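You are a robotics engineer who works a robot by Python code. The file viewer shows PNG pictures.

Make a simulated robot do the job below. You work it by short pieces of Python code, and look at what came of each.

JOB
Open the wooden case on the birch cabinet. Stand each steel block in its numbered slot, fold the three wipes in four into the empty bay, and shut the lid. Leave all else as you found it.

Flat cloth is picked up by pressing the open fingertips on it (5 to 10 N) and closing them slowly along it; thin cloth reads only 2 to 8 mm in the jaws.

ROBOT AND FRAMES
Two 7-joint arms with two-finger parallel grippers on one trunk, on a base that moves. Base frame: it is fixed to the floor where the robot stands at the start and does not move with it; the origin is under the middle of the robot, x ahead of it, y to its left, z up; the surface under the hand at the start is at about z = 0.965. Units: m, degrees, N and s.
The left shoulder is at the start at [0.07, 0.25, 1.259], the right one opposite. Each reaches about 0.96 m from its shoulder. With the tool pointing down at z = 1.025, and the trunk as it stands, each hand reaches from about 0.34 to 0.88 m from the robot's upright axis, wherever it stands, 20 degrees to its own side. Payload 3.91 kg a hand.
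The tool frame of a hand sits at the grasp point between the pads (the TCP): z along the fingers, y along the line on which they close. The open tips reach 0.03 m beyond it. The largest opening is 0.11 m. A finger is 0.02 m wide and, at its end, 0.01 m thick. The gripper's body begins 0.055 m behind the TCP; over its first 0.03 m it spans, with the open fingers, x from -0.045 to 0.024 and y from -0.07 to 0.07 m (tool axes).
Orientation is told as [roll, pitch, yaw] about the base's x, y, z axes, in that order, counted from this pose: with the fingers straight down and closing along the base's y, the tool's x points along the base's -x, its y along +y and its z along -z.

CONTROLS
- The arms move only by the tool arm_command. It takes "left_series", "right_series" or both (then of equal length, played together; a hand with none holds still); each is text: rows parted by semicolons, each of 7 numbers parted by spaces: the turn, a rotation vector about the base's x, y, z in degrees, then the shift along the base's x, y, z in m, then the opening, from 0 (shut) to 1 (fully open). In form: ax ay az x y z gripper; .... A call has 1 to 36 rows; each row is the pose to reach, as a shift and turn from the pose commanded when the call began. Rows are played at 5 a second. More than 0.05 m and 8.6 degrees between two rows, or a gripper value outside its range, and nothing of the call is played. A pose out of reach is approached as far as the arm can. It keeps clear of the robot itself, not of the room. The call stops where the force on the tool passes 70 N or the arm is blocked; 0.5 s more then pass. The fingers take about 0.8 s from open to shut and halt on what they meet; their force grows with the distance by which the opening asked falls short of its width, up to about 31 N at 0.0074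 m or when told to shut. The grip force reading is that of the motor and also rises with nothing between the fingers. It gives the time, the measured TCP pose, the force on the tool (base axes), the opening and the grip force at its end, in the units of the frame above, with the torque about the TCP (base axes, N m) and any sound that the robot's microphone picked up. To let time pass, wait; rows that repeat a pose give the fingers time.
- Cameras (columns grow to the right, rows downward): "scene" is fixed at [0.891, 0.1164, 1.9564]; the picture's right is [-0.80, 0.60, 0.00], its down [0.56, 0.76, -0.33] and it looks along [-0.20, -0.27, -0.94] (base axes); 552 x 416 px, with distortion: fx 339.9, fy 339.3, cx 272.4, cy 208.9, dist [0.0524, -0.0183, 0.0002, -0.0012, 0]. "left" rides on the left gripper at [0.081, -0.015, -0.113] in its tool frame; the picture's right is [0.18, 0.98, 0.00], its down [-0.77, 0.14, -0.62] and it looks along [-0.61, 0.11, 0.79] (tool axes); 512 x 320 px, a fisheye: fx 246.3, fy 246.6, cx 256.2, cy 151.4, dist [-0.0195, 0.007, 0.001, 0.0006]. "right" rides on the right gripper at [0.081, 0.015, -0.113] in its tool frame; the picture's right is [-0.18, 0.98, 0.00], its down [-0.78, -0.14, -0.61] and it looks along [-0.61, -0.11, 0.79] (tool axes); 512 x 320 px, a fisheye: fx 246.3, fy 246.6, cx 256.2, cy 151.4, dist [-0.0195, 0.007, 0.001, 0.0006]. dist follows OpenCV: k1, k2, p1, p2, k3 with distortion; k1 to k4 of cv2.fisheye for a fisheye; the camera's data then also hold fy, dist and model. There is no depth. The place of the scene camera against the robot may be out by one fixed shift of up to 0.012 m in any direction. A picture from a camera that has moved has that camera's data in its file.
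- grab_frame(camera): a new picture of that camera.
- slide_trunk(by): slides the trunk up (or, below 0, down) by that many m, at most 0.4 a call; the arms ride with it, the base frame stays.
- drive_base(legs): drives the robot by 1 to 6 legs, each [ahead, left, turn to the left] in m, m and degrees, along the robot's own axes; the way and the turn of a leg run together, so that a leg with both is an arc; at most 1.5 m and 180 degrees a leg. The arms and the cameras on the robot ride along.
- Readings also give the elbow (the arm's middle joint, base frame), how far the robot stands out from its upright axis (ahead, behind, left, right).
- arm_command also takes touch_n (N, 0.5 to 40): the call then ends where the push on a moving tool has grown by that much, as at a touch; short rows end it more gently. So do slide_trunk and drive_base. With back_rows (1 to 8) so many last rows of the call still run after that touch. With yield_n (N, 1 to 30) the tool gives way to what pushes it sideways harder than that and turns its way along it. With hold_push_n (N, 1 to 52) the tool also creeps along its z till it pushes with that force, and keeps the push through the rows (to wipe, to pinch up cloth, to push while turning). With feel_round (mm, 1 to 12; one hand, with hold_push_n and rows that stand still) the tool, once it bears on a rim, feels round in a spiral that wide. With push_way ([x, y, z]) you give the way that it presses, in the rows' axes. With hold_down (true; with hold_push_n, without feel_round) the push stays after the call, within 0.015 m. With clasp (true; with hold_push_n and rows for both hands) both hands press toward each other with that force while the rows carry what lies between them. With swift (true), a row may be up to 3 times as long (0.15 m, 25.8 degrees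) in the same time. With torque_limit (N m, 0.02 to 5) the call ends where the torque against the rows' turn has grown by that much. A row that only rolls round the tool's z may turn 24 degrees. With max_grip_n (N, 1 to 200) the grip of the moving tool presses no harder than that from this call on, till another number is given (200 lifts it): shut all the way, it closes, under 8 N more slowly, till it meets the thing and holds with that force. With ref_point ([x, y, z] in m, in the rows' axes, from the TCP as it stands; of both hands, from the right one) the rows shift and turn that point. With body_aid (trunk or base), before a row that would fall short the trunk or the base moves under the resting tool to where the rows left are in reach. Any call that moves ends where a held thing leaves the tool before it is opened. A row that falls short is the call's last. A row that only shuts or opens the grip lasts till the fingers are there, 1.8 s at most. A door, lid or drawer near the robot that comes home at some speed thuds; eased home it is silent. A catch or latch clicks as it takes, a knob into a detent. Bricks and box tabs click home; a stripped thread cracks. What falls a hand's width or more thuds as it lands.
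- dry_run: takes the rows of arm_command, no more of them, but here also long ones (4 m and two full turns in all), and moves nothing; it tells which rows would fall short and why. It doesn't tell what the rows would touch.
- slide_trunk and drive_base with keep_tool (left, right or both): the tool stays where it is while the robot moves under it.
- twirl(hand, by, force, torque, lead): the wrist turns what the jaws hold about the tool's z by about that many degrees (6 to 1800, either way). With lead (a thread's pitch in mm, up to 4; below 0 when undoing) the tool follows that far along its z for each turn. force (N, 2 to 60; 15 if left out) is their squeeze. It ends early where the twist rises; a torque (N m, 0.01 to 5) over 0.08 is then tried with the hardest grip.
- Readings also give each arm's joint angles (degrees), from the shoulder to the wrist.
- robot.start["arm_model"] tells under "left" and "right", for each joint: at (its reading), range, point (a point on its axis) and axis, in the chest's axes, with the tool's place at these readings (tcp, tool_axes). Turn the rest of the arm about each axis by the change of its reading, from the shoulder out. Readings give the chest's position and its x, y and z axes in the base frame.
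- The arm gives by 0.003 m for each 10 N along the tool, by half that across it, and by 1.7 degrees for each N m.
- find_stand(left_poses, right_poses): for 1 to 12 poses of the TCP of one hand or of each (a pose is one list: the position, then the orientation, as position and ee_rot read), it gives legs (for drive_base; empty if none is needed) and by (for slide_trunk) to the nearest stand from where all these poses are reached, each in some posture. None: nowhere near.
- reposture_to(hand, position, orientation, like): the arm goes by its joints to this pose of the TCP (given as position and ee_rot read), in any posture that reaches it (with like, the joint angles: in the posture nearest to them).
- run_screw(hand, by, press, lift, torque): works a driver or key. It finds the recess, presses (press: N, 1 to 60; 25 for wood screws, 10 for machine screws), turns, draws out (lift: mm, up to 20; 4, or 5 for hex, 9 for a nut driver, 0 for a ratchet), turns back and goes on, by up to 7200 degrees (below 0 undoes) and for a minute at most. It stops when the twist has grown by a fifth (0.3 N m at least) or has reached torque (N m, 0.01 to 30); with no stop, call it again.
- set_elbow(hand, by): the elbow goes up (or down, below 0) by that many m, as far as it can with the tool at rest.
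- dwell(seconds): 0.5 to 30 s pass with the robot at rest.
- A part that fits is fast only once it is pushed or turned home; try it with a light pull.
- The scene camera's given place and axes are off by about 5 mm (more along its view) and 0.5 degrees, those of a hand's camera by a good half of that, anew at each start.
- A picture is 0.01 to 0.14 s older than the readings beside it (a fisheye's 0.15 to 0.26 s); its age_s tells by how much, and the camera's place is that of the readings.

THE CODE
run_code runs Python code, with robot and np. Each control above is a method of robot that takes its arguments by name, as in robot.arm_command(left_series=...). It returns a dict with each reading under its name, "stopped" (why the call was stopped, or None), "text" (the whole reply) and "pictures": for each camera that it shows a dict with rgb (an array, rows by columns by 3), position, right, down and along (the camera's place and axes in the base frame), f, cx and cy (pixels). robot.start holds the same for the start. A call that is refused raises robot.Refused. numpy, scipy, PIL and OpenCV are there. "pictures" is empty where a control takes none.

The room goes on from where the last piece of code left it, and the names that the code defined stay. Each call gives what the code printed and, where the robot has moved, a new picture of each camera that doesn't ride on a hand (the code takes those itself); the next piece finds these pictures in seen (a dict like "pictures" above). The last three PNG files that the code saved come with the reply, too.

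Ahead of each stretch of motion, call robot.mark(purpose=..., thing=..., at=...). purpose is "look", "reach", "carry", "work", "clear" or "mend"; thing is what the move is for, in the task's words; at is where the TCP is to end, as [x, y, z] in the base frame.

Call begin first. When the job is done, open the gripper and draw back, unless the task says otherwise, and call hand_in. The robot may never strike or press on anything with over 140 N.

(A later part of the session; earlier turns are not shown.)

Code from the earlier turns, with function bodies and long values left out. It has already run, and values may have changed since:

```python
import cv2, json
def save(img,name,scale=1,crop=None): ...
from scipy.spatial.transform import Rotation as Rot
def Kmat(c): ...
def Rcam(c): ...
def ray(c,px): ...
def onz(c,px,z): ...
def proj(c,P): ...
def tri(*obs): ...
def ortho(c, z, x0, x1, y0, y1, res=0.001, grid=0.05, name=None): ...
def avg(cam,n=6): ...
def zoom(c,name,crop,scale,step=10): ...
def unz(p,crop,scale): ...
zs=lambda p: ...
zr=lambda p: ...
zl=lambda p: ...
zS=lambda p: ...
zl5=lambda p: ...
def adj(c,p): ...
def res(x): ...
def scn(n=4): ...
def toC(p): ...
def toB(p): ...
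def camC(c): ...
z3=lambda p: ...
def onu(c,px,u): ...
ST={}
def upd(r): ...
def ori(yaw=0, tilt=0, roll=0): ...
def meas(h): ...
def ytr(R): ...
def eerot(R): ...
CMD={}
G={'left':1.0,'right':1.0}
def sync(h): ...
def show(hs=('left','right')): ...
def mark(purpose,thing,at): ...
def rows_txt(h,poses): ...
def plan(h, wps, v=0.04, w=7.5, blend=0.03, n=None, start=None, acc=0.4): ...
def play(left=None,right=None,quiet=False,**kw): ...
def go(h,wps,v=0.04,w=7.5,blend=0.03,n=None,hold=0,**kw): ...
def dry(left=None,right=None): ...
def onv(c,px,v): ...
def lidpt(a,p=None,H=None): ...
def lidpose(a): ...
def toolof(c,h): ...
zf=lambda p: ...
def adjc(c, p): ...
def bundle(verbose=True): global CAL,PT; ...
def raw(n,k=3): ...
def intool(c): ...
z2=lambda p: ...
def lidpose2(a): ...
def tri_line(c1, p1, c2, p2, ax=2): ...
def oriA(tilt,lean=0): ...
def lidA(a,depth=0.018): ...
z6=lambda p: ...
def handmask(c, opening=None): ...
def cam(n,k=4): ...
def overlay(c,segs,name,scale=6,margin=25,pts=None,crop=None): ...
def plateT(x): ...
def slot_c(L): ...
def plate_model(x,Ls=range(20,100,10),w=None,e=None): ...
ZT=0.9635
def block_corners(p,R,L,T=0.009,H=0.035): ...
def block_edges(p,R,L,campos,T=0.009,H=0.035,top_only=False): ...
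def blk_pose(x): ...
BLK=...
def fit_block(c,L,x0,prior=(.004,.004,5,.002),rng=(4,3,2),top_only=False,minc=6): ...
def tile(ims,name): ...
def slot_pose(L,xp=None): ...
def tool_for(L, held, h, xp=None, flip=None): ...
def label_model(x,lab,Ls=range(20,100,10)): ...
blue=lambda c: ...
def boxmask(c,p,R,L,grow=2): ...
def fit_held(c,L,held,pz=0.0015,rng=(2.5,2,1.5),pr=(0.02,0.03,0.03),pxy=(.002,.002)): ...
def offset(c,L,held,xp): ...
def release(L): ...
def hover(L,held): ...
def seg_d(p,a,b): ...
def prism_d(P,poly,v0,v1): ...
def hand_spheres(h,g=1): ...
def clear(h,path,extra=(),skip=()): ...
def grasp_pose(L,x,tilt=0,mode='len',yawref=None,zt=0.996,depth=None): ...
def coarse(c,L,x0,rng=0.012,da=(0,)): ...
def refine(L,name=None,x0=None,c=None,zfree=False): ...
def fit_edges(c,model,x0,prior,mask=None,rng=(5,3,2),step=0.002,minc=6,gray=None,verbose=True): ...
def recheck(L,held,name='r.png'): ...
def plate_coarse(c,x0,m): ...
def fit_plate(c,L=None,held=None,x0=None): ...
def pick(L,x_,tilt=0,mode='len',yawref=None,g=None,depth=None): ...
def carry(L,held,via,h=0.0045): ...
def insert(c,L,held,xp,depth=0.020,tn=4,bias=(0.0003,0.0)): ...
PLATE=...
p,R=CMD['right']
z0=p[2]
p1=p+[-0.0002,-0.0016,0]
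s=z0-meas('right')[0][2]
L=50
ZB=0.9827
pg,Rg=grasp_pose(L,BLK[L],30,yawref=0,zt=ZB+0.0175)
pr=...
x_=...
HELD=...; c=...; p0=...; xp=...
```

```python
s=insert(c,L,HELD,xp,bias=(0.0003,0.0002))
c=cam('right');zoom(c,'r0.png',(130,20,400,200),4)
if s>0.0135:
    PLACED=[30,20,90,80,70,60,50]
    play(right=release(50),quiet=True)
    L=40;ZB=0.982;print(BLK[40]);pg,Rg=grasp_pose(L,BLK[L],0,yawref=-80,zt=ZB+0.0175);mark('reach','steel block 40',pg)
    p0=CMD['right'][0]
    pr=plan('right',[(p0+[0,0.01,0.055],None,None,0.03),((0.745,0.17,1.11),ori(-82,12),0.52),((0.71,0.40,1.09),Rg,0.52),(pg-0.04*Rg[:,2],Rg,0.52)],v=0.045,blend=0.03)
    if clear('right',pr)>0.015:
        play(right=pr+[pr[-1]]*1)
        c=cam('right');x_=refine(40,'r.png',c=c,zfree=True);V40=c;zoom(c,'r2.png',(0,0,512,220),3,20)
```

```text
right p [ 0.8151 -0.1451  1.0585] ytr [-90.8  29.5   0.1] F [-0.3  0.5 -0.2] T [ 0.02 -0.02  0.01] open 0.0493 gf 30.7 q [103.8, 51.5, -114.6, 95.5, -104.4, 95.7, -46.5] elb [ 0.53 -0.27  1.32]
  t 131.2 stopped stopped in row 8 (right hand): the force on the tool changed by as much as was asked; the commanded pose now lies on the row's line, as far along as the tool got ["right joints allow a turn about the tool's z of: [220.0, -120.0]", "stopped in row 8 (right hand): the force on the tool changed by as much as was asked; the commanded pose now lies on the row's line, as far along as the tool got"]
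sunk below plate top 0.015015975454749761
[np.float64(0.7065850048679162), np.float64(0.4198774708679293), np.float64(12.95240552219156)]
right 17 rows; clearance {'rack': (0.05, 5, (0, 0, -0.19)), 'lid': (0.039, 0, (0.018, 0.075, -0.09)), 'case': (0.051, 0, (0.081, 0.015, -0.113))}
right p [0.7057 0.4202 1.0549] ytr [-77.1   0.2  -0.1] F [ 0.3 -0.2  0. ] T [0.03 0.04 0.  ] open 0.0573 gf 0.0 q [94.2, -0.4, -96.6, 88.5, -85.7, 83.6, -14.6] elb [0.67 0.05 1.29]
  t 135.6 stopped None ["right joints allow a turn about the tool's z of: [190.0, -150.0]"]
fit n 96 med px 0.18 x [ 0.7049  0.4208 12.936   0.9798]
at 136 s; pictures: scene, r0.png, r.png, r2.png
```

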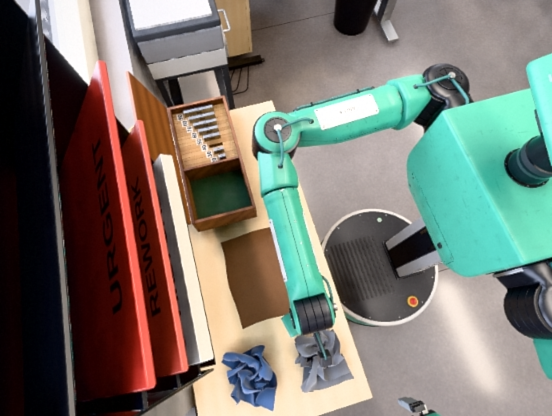

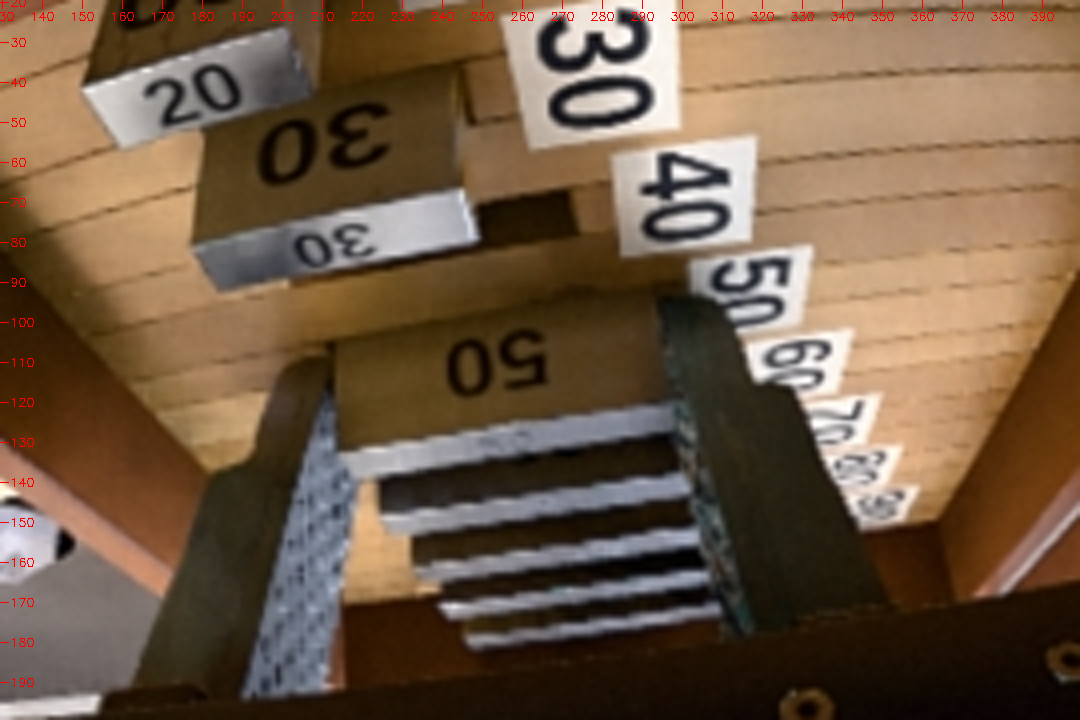

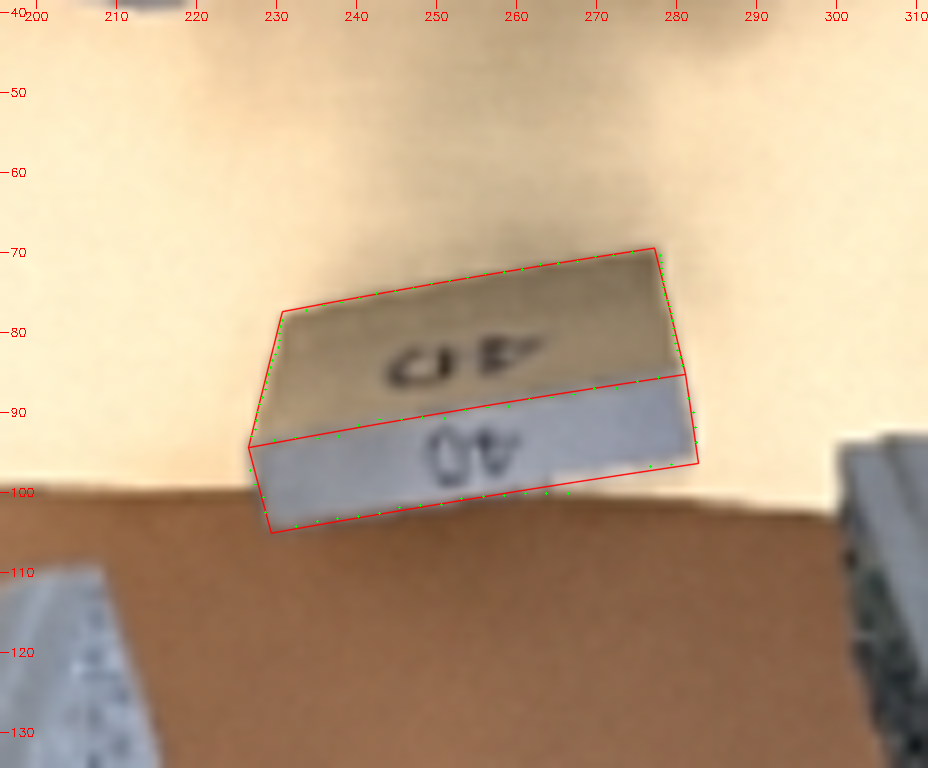

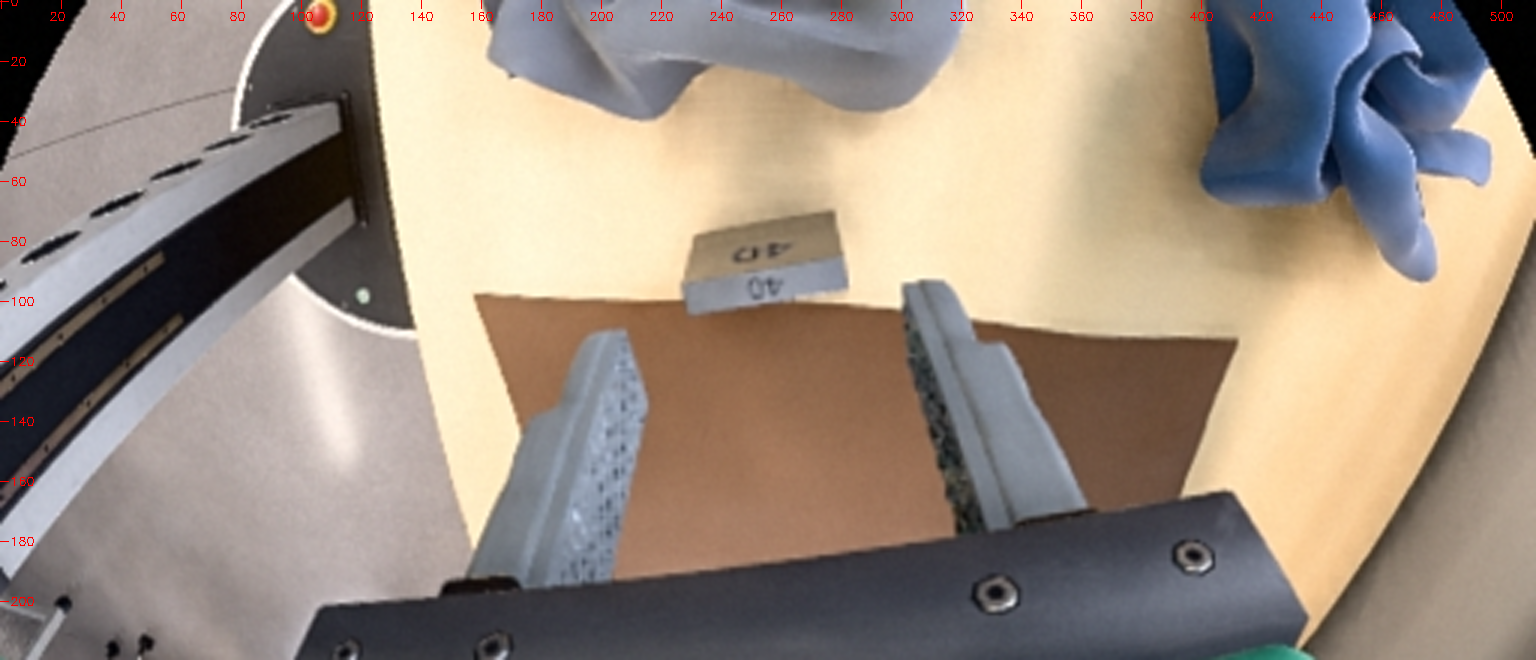

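```python
x_[3]=0.9807
HELD=pick(40,x_,0,yawref=-80,g=0.5)
if 0.037<ST['right_opening']<0.041:
    p0=CMD['right'][0]
    c,HELD,xp=carry(40,HELD,[(p0+[0.003,-0.02,0.06],None,None,0.035),((0.755,0.15,1.125),ori(-84),None)],h=0.0045)
```

```text
right p [0.7056 0.4201 1.0134] ytr [-77.1  -0.1  -0.1] F [ 0.4 -0.5  0.3] T [0.01 0.06 0.  ] open 0.0391 gf 31.1 q [91.0, -0.7, -99.2, 88.1, -88.7, 80.7, -14.5] elb [0.67 0.05 1.26]
  t 138.4 stopped None ["right joints allow a turn about the tool's z of: [190.0, -150.0]"]
expected in tool [ 0.0008 -0.0005  0.0327]
fit n 124 med px 0.16 x [ 0.0004  0.0002  0.0003 -0.0007  0.0011  0.0014]
held [ 0.0012 -0.0002  0.033 ] [-0.0379  0.0623  0.0799]
right 18 rows; clearance {'rack': (0.054, 9, (0, 0, -0.19)), 'lid': (0.051, 17, (0.018, 0.075, -0.09))}
right p [ 0.8088 -0.1311  1.078 ] ytr [-90.2  -0.1  -0.3] F [-0.2 -0.4 -0.8] T [ 0.05 -0.02  0.  ] open 0.0391 gf 31.0 q [96.6, 60.8, -97.8, 93.3, -86.8, 87.9, -57.8] elb [ 0.48 -0.31  1.28]
  t 143.2 stopped None ["right joints allow a turn about the tool's z of: [230.0, -110.0]"]
fit n 186 med px 0.11 x [ 0.788  -0.1526  1.0234  0.002  -0.0096 -0.0059  0.0109  0.0016 -0.0002]
fit n 122 med px 0.28 x [ 0.0001  0.0007 -0.0004 -0.0004  0.006   0.0053]
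held [0.0013 0.0005 0.0326] offset (array([ 0.0005, -0.0019,  0.0042]), array([ 0.2885,  0.6913, -0.2117])) | former (array([-0.0002, -0.0021,  0.0038]), array([-0.0541,  0.7128,  0.0948]))
at 143 s; pictures: scene, g.png, r.png
```

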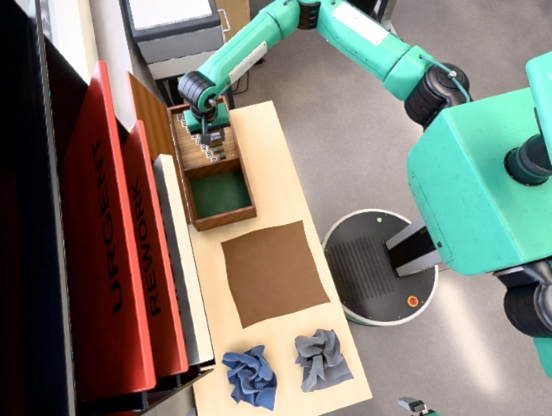

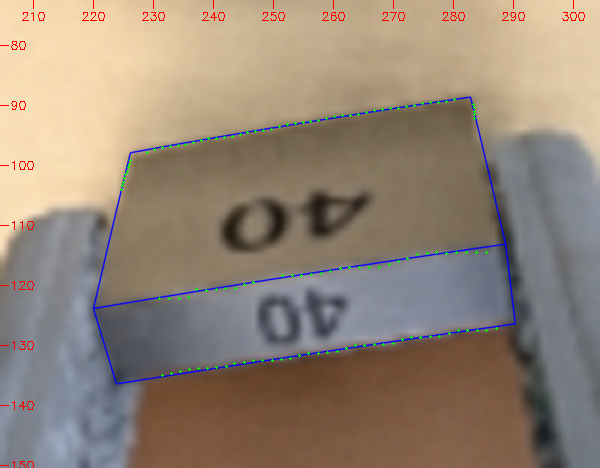

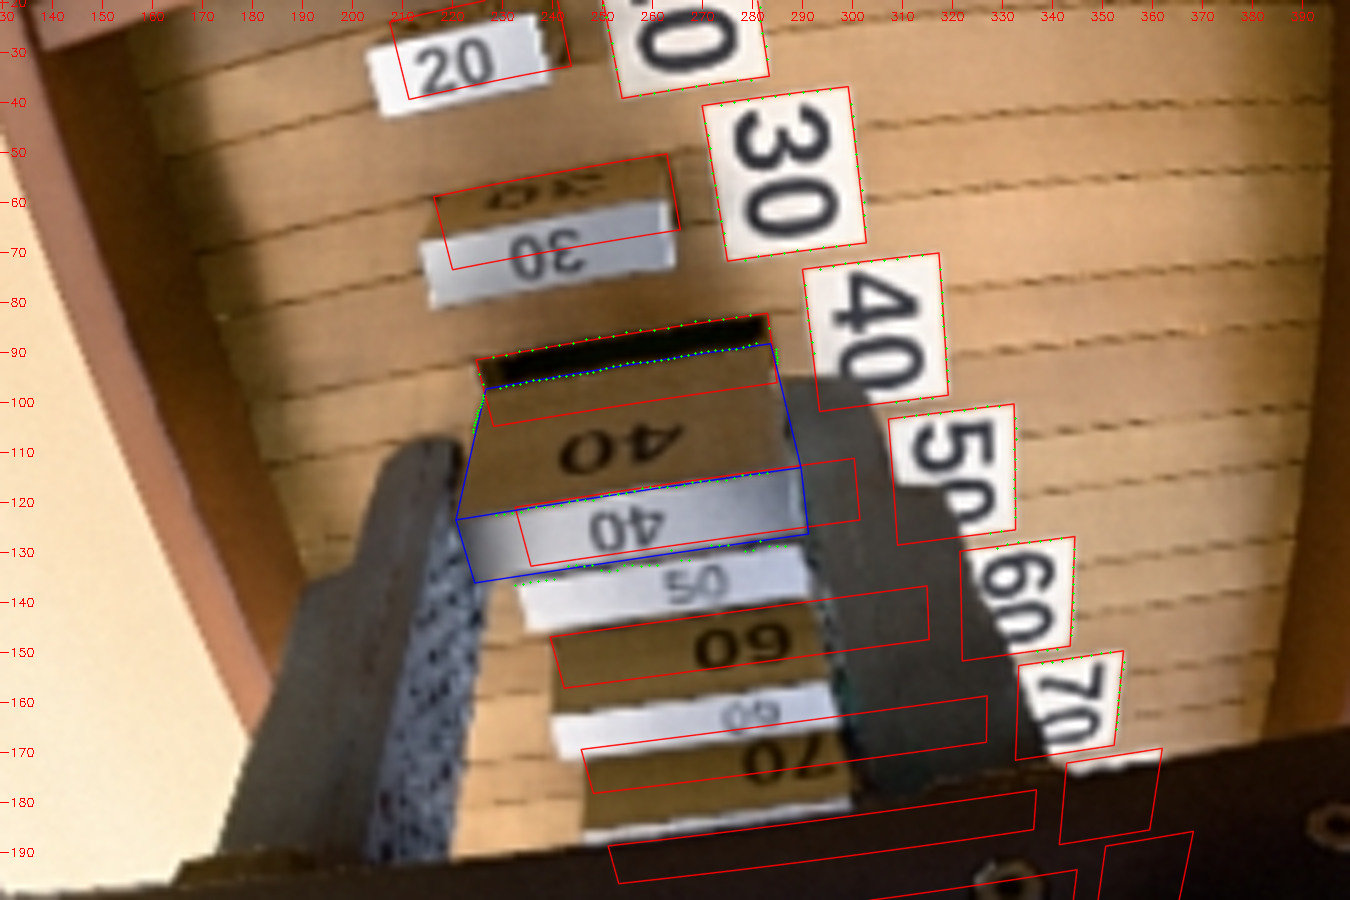

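```python
HELD[0][1]=-0.0002
s=insert(c,L,HELD,xp,bias=(0.0002,0.0003))
c=cam('right');zoom(c,'r0.png',(130,0,400,200),4);
```

```text
right p [ 0.8088 -0.1293  1.0732] ytr [-90.2  -0.1  -0.3] F [ 0.3  0.  -0.5] T [0.02 0.04 0.  ] open 0.0391 gf 31.2 q [96.1, 60.7, -97.8, 93.3, -87.0, 87.4, -57.6] elb [ 0.48 -0.31  1.28]
  t 144.6 stopped stopped in row 4 (right hand): the force on the tool changed by as much as was asked; the commanded pose now lies on the row's line, as far along as the tool got ["right joints allow a turn about the tool's z of: [230.0, -110.0]", "stopped in row 4 (right hand): the force on the tool changed by as much as was asked; the commanded pose now lies on the row's line, as far along as the tool got"]
sunk below plate top 0.0005832180542254201
at 145 s; pictures: scene, r0.png
```

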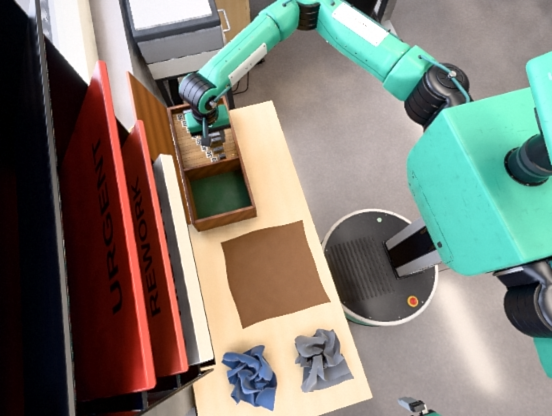

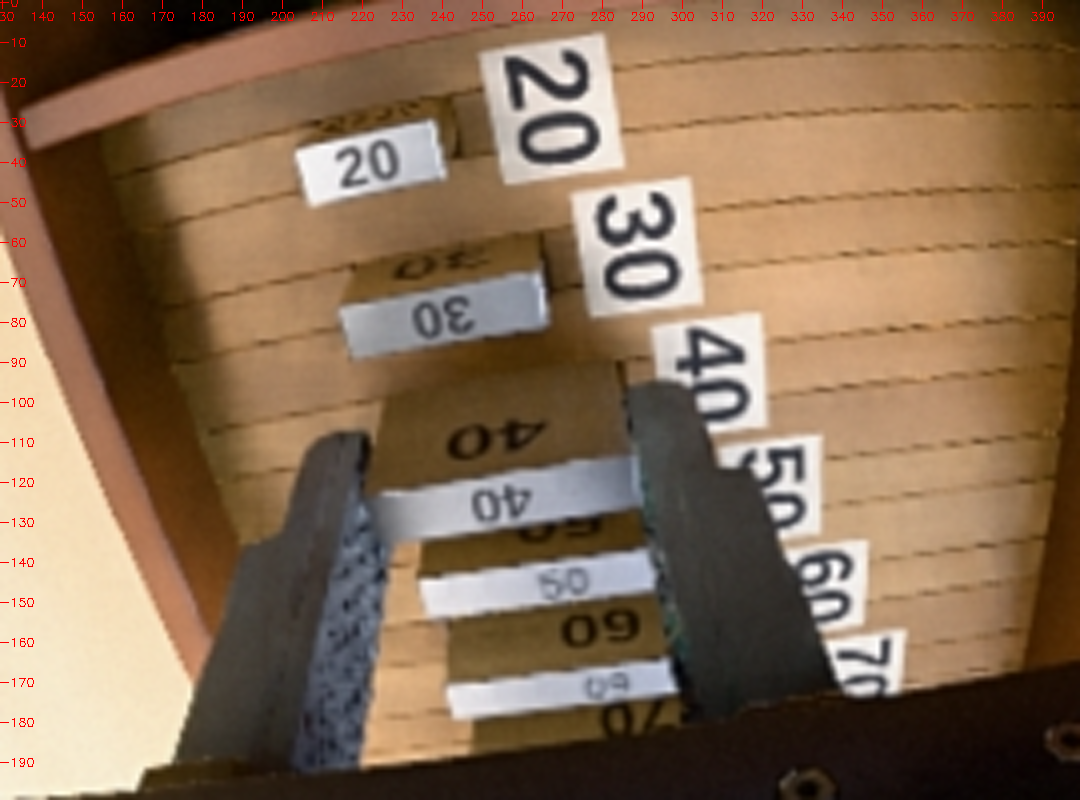

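```python
c,xp=recheck(L,HELD)
im=zoom(c,None,(210,80,250,120),16,5);im2=zoom(c,None,(260,72,300,112),16,5)
tile([np.clip(im*1.8,0,255).astype(np.uint8),np.clip(im2*1.8,0,255).astype(np.uint8)],'r2.png')
```

```text
fit n 162 med px 0.1 x [ 0.7884 -0.1541  1.0238  0.0026 -0.008  -0.0054  0.0107  0.0017 -0.0002]
offset (array([-0.0007,  0.0014, -0.001 ]), array([ 0.2573,  0.6015, -0.2386]))
at 145 s; pictures: r.png, r2.png
```

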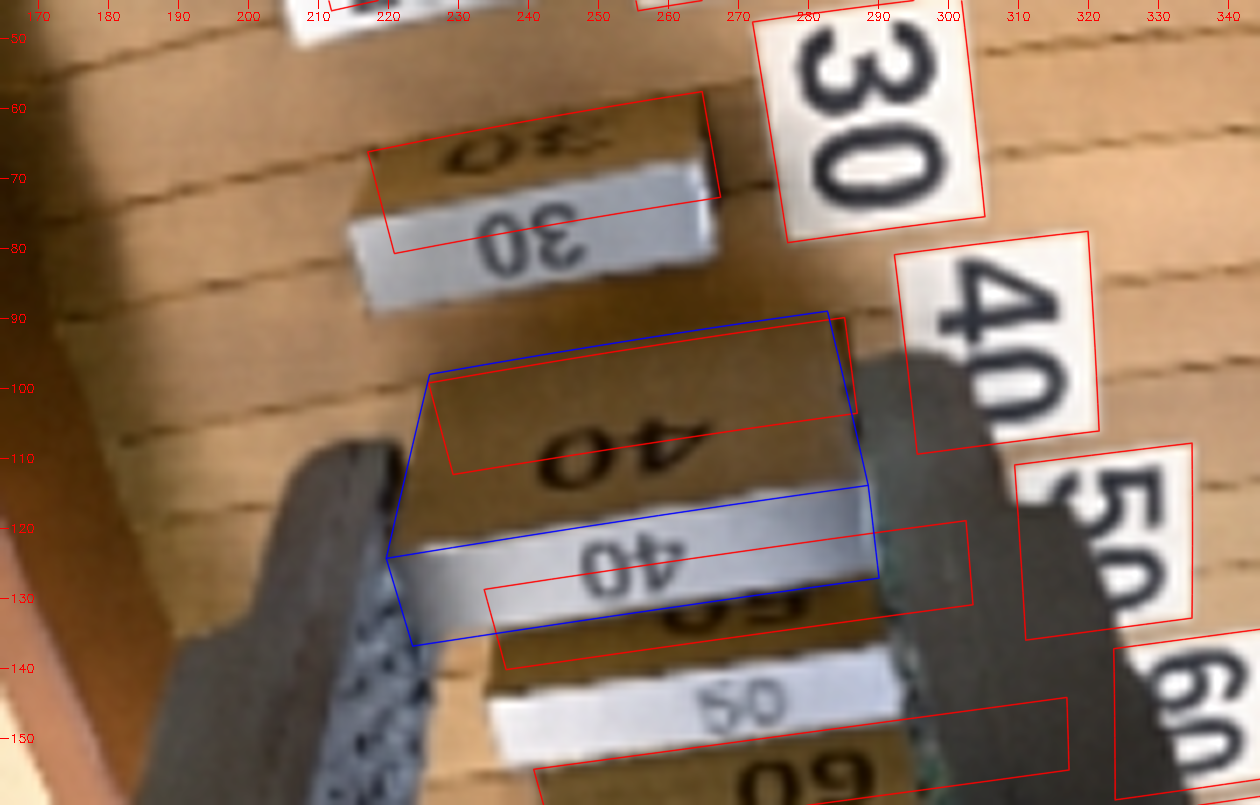

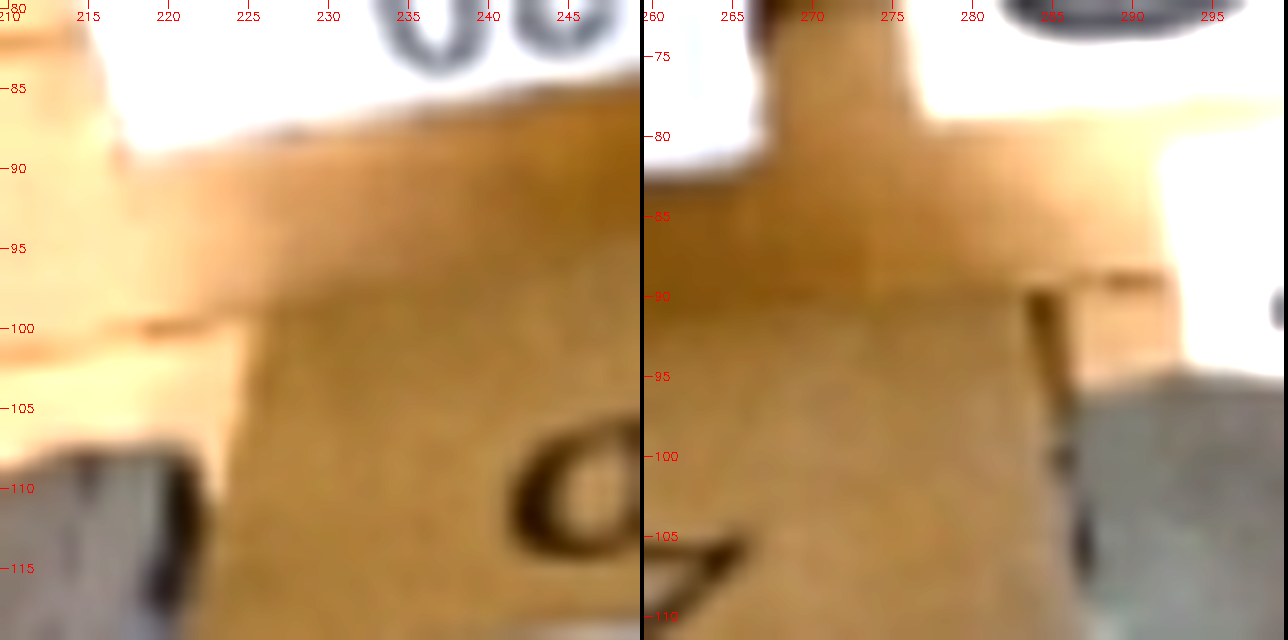

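```python
p,R=CMD['right'];z0=p[2];p1=p+[0.0007,-0.0014,0]
r=play(right=[(p1-[0,0,d],R,0) for d in (-0.001,0.0003,0.004,0.009,0.014,0.017,0.0195)],touch_n=4)
s=z0-meas('right')[0][2];print(s)
c=cam('right');zoom(c,'r0.png',(130,0,400,200),4);xp,sg,tg=fit_plate(c,L,HELD);print(offset(c,L,HELD,xp))
S=cam('scene',8);ortho(S,ZT,0.56,1.03,0.08,0.68,res=0.0005,grid=0.05,name='s.png');
```

```text
right p [ 0.8099 -0.1308  1.0579] ytr [-90.2  -0.1  -0.3] F [ 0.1 -0.1 -0.4] T [-0.    0.01  0.  ] open 0.0391 gf 30.9 q [94.6, 60.7, -98.0, 93.1, -87.8, 86.0, -57.8] elb [ 0.48 -0.31  1.28]
  t 146.6 stopped stopped in row 7 (right hand): the force on the tool changed by as much as was asked; the commanded pose now lies on the row's line, as far along as the tool got ["right joints allow a turn about the tool's z of: [230.0, -110.0]", "stopped in row 7 (right hand): the force on the tool changed by as much as was asked; the commanded pose now lies on the row's line, as far along as the tool got"]
0.01529999999999987
fit n 135 med px 0.11 x [ 0.7882 -0.1543  1.0239  0.0037 -0.0085 -0.0051  0.0107  0.0017 -0.0002]
(array([ 0.0005, -0.    , -0.0164]), array([ 0.1891,  0.6265, -0.26  ]))
at 147 s; pictures: scene, r0.png, s.png
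```

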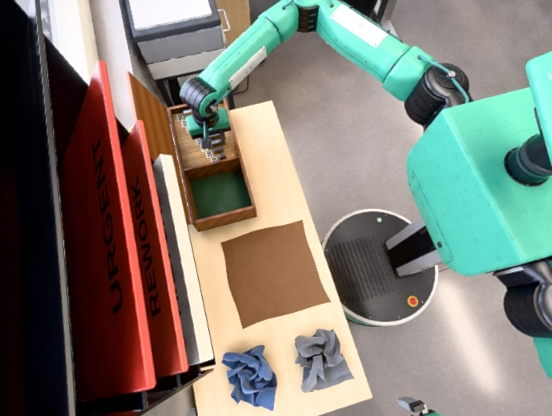

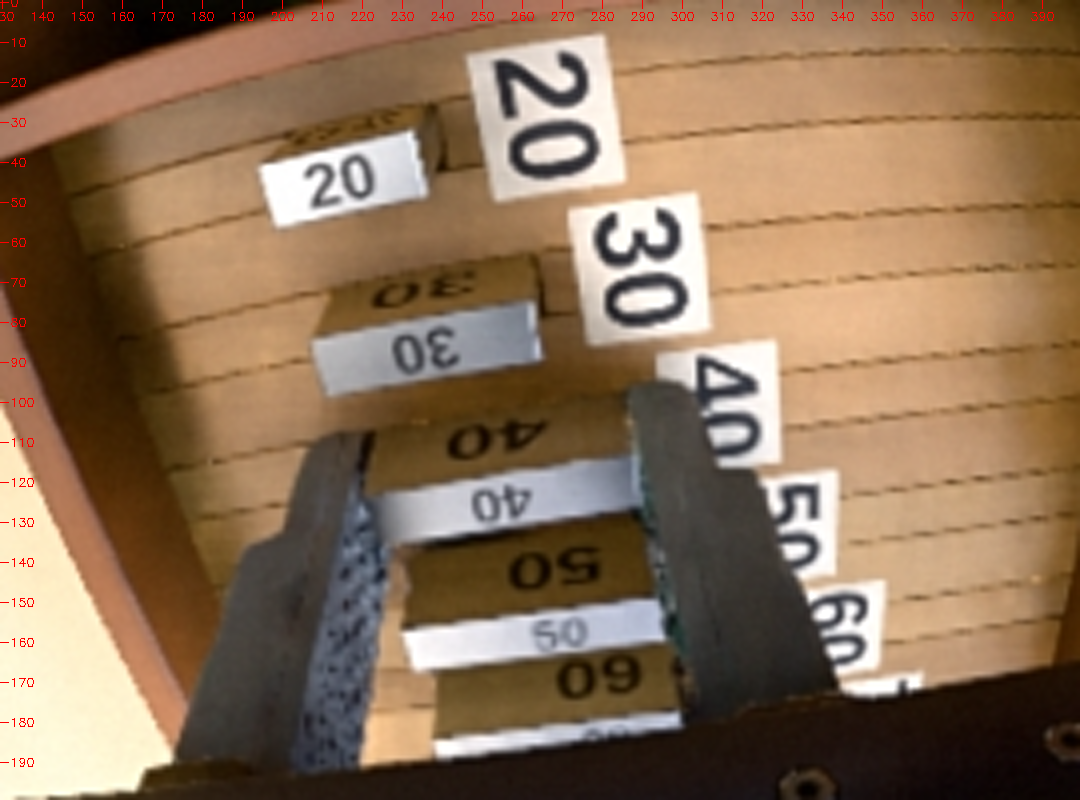

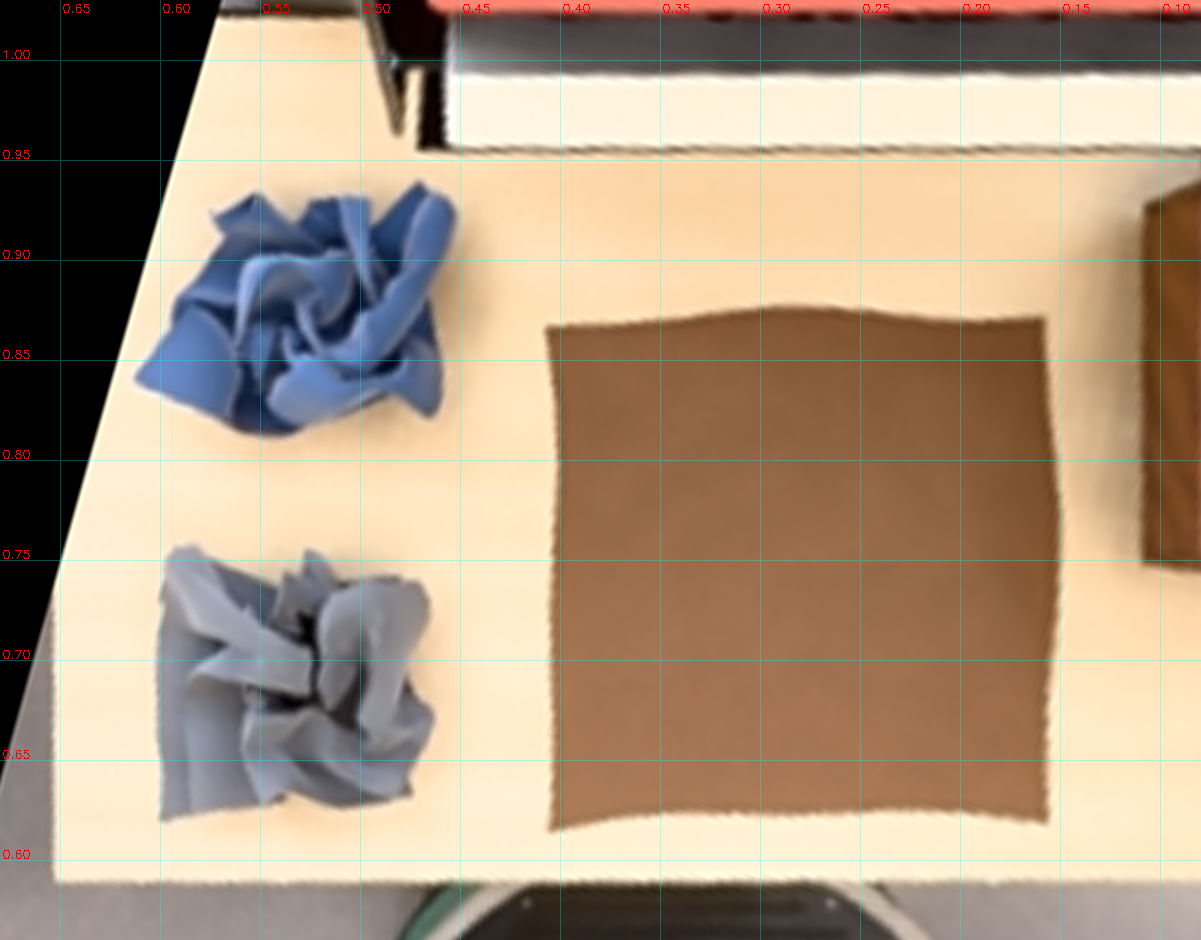

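```python
PLACED=[30,20,90,80,70,60,50,40]
def wt(t,R): return Rot.from_euler('y',-t,degrees=True).as_matrix()@R      # point forward by t
def tip(p,R): return np.array(p,float)-0.03*R[:,2]                      # TCP for a fingertip centre
RR=ori(-90,-6);RL=ori(90,-6)
def cloth_mask(c,col):
    im=cv2.GaussianBlur(c['rgb'],(0,0),0.6).astype(float);r,g,b=im[...,0],im[...,1],im[...,2]
    if col=='brown': return (r-b>25)&(g<0.80*r)&(r<205)
    if col=='blue': return (b-r>18)
    if col=='gray': return (b-r>-14)&(b-r<30)&(r<200)
pR=[0.8485,0.173,ZT];pL=[0.8435,0.392,ZT]
p0=CMD['right'][0]
pr=plan('right',[(p0+[0,0,0.055],None,None,0.03),((0.80,0.13,1.115),ori(-90,-2),0.32),((0.815,0.175,1.06),RR,0.32),(tip(np.add(pR,[0,0,0.03]),RR),RR,0.32)],v=0.04,blend=0.03,start=(p0,CMD['right'][1],0.45))
pl=plan('left',[((0.72,0.50,1.10),ori(55,-4),0.5),((0.81,0.40,1.06),RL,0.32),(tip(np.add(pL,[0,0,0.03]),RL),RL,0.32)],v=0.04,blend=0.04)
clear('right',pr);clear('left',pl);n=max(len(pl),len(pr));dry(left=pl+[pl[-1]]*(n-len(pl)),right=pr+[pr[-1]]*(n-len(pr)))
def foldpath(p,R,u1,h,t1,n=14,zend=0.012):
    out=[]
    for s in np.linspace(0,1,n+1)[1:]:
        s=s*s*(3-2*s)*0.5+s*0.5
        u=p[0]+(u1-p[0])*s;z=p[2]+zend*s+(h-zend/2)*np.sin(np.pi*s)**1.0*(0.8+0.2*np.sin(np.pi*s));R_=wt(t1*min(1,s*1.3),R)
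        out.append((tip([u,p[1],z],R_),R_,0.0))
    return out
fr=foldpath([0.831,0.173,ZT],RR,0.645,0.08,35);fl=foldpath([0.826,0.392,ZT],RL,0.645,0.08,35)
clear('right',fr);clear('left',fl)
dry(left=[pl[len(pl)//2],pl[-1]]+fl,right=[pr[len(pr)//2],pr[-1]]+fr)
```

```text
right 13 rows; clearance {'rack': (0.019, 12, (0, 0, -0.19)), 'lid': (0.013, 12, (-0.043, 0.07, -0.057)), 'case': (0.025, 12, (-0.043, -0.07, -0.057))}
left 15 rows; clearance {'rack': (0.023, 14, (0, 0, -0.19))}
every row is in reach
right 14 rows; clearance {'rack': (0.058, 0, (0, 0, -0.19)), 'lid': (0.033, 0, (-0.043, 0.07, -0.057)), 'case': (0.008, 0, (-0.043, -0.07, -0.057)), 'top': (0.058, 13, (-0.043, -0.07, -0.057))}
left 14 rows; clearance {'top': (0.058, 13, (-0.043, 0.07, -0.057))}
every row is in reach
at 147 s; pictures: scene
```

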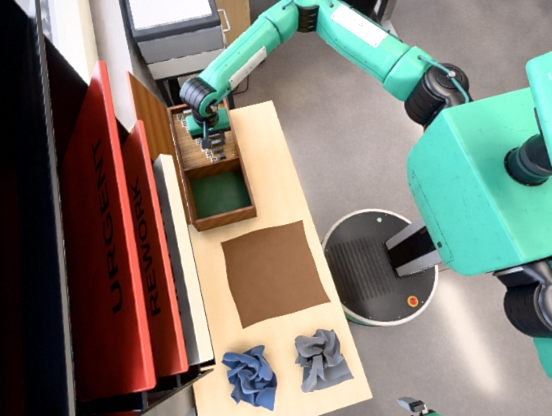

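```python
RR=ori(-90,-4);RL=ori(90,-8);pR=[0.8475,0.175,ZT];pL=[0.8435,0.392,ZT]
play(right=release(40),quiet=True)
mark('reach','far corners of the brown wipe',tip(pR,RR))
p0=CMD['right'][0]
pr=plan('right',[(p0+[0,0,0.055],None,None,0.03),((0.80,0.14,1.115),ori(-90,-2),0.32),((0.815,0.178,1.06),RR,0.32),(tip(np.add(pR,[0,0,0.025]),RR),RR,0.32)],v=0.036,blend=0.03)
pl=plan('left',[((0.72,0.50,1.10),ori(55,-4),0.5),((0.81,0.40,1.06),RL,0.32),(tip(np.add(pL,[0,0,0.025]),RL),RL,0.32)],v=0.04,blend=0.04)
print([q[0] for q in pr[6:11]])
clear('right',pr);clear('left',pl);play(left=pl+[pl[-1]]*2,right=pr)
cr=cam('right');cl_=cam('left')
tile([zoom(cl_,None,(60,0,450,220),2,20),zoom(cr,None,(60,0,450,220),2,20)],'r.png')
tile([ortho(cl_,ZT+0.001,0.76,0.92,0.32,0.48,res=0.00025,grid=0.01),ortho(cr,ZT+0.002,0.76,0.92,0.10,0.26,res=0.00025,grid=0.01)],'o.png')
```

```text
[array([0.8039, 0.0323, 1.1142]), array([0.8026, 0.0681, 1.1144]), array([0.8013, 0.1039, 1.1147]), array([0.8019, 0.1365, 1.109 ]), array([0.8078, 0.1597, 1.0865])]
right 14 rows; clearance {'rack': (0.019, 10, (0, 0, -0.19)), 'lid': (0.017, 13, (-0.043, 0.07, -0.057)), 'case': (0.025, 13, (-0.043, 0.07, -0.057))}
left 15 rows; clearance {'rack': (0.027, 14, (0, 0, -0.19))}
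left p [0.8423 0.3971 1.0192] ytr [89.9 -8.3 -0.1] F [0.  0.  0.2] T [0.01 0.   0.  ] open 0.035 gf 0.1 q [79.5, 32.0, -82.1, 89.7, 85.3, -85.0, 146.9] elb [0.62 0.72 1.2 ]
right p [0.8468 0.1724 1.0186] ytr [-90.3  -4.1   0.2] F [ 0.3 -0.2 -0.1] T [0.03 0.03 0.  ] open 0.0353 gf 0.1 q [89.7, 28.5, -96.8, 87.4, -88.2, 79.2, -31.3] elb [ 0.63 -0.14  1.26]
  t 151.5 stopped None ["left joints allow a turn about the tool's z of: [310.0, -20.0]", "right joints allow a turn about the tool's z of: [200.0, -140.0]"]
at 152 s; pictures: scene, r.png, o.png
```

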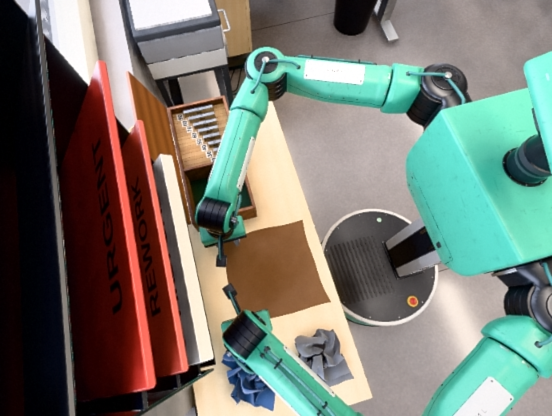

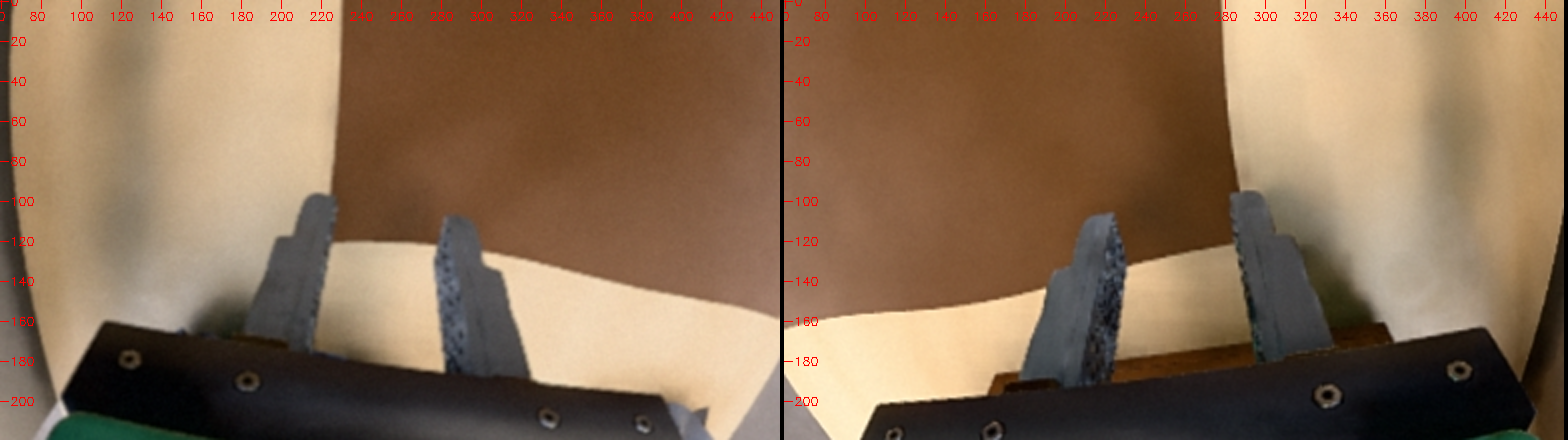

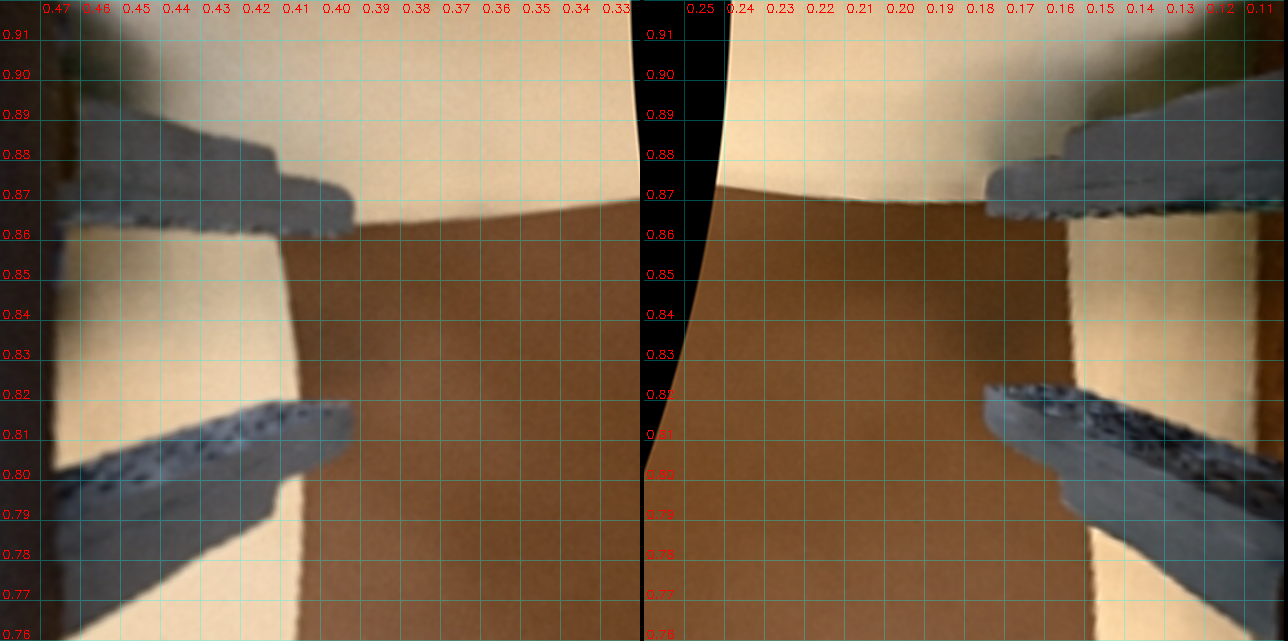

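```python
pR=np.array([0.8450,0.174,0.9655]);pL=np.array([0.8385,0.389,0.9625])
pr=plan('right',[(tip(pR+[0,0,0.005],RR),RR,0.32)],v=0.012);pl=plan('left',[(tip(pL+[0,0,0.006],RL),RL,0.32)],v=0.012)
play(left=pl,right=pr,quiet=True)
play(left=[pl[-1]]*6,right=[pr[-1]]*6,hold_push_n=7)
```

```text
left p [0.8372 0.3931 0.9964] ytr [89.9 -8.2 -0.1] F [-0.9  0.6  7.3] T [0.05 0.05 0.  ] open 0.035 gf 0.1 q [78.2, 31.8, -83.8, 89.7, 84.2, -82.8, 147.3] elb [0.62 0.72 1.19]
right p [0.8441 0.1717 1.0001] ytr [-90.3  -4.    0.3] F [0.6 1.1 5.6] T [-0.01  0.04  0.  ] open 0.0353 gf 0.1 q [88.2, 28.4, -97.5, 87.2, -89.5, 77.9, -31.2] elb [ 0.63 -0.14  1.25]
  t 154.1 stopped None ["left joints allow a turn about the tool's z of: [320.0, -20.0]", "right joints allow a turn about the tool's z of: [200.0, -140.0]"]
at 154 s; pictures: scene
```

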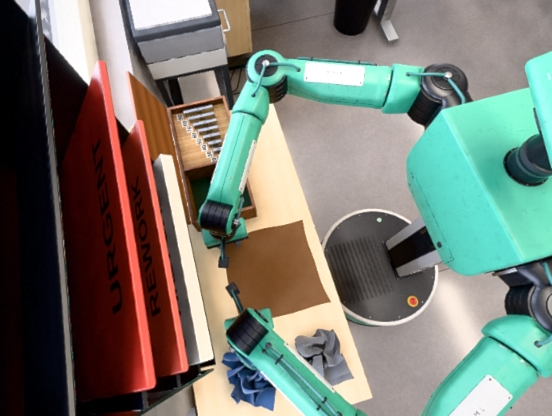

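```python
def pinch_rows(h,shift,g0=None,n=8,g1=0.0):
    p,R=CMD[h];g0=G[h] if g0 is None else g0
    return [(p+np.array(shift)*s,R,g0+(g1-g0)*s) for s in np.linspace(0,1,n+1)[1:]]+[(p+np.array(shift),R,g1)]
mark('work','far corners of the brown wipe',CMD['right'][0]+[-0.015,0,0])
play(left=pinch_rows('left',[-0.015,0,0]),right=pinch_rows('right',[-0.015,0,0]),hold_push_n=7)
cr=cam('right');cl_=cam('left')
tile([zoom(cl_,None,(160,20,350,200),4,20),zoom(cr,None,(160,20,350,200),4,20)],'r.png')
```

```text
left p [0.8229 0.3925 0.9964] ytr [90.  -8.4 -0.3] F [ 1.9 -0.9  7.3] T [ 0.02 -0.03 -0.01] open 0.0022 gf 8.8 q [77.7, 32.9, -83.6, 93.0, 83.5, -82.6, 149.4] elb [0.61 0.73 1.19]
right p [0.8304 0.1722 0.9999] ytr [-90.3  -4.3   0.4] F [2.  1.  7.3] T [-0.03 -0.04  0.02] open 0.0003 gf 1.6 q [88.2, 29.6, -97.5, 90.4, -90.1, 77.5, -29.2] elb [ 0.63 -0.15  1.25]
  t 156.1 stopped None ["left joints allow a turn about the tool's z of: [320.0, -20.0]", "right joints allow a turn about the tool's z of: [200.0, -140.0]"]
at 156 s; pictures: scene, r.png
```

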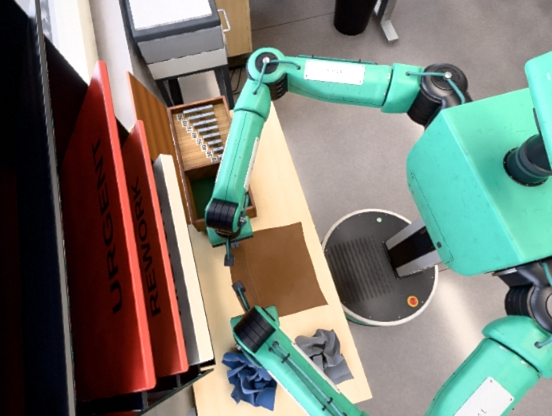

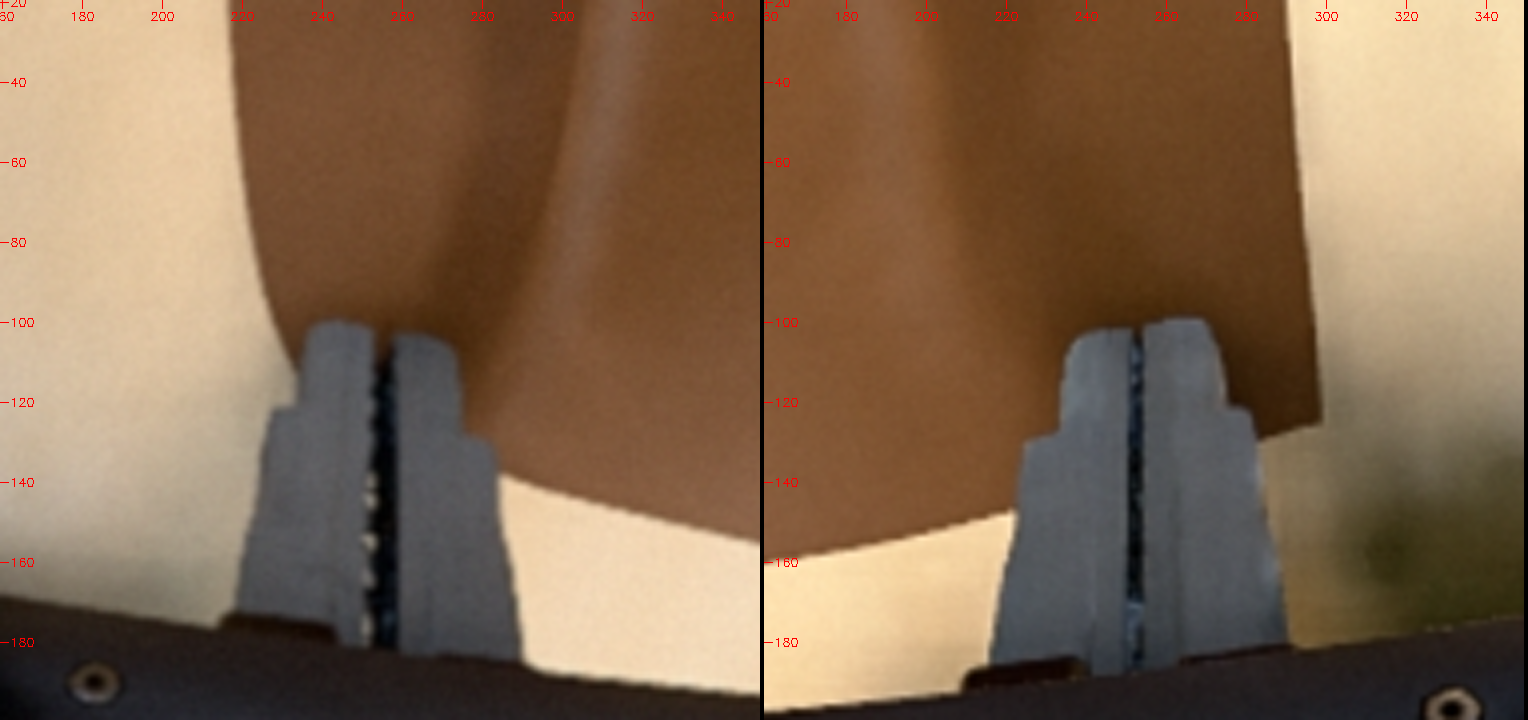

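```python
S=cam('scene',8);ortho(S,ZT,0.56,0.96,0.08,0.52,res=0.0005,grid=0.05,name='s.png')
tile([zoom(cl_,None,(0,0,512,220),3,20)],'l.png');tile([zoom(cr,None,(0,0,512,220),3,20)],'r.png')
```

```text
at 156 s; pictures: s.png, l.png, r.png
```

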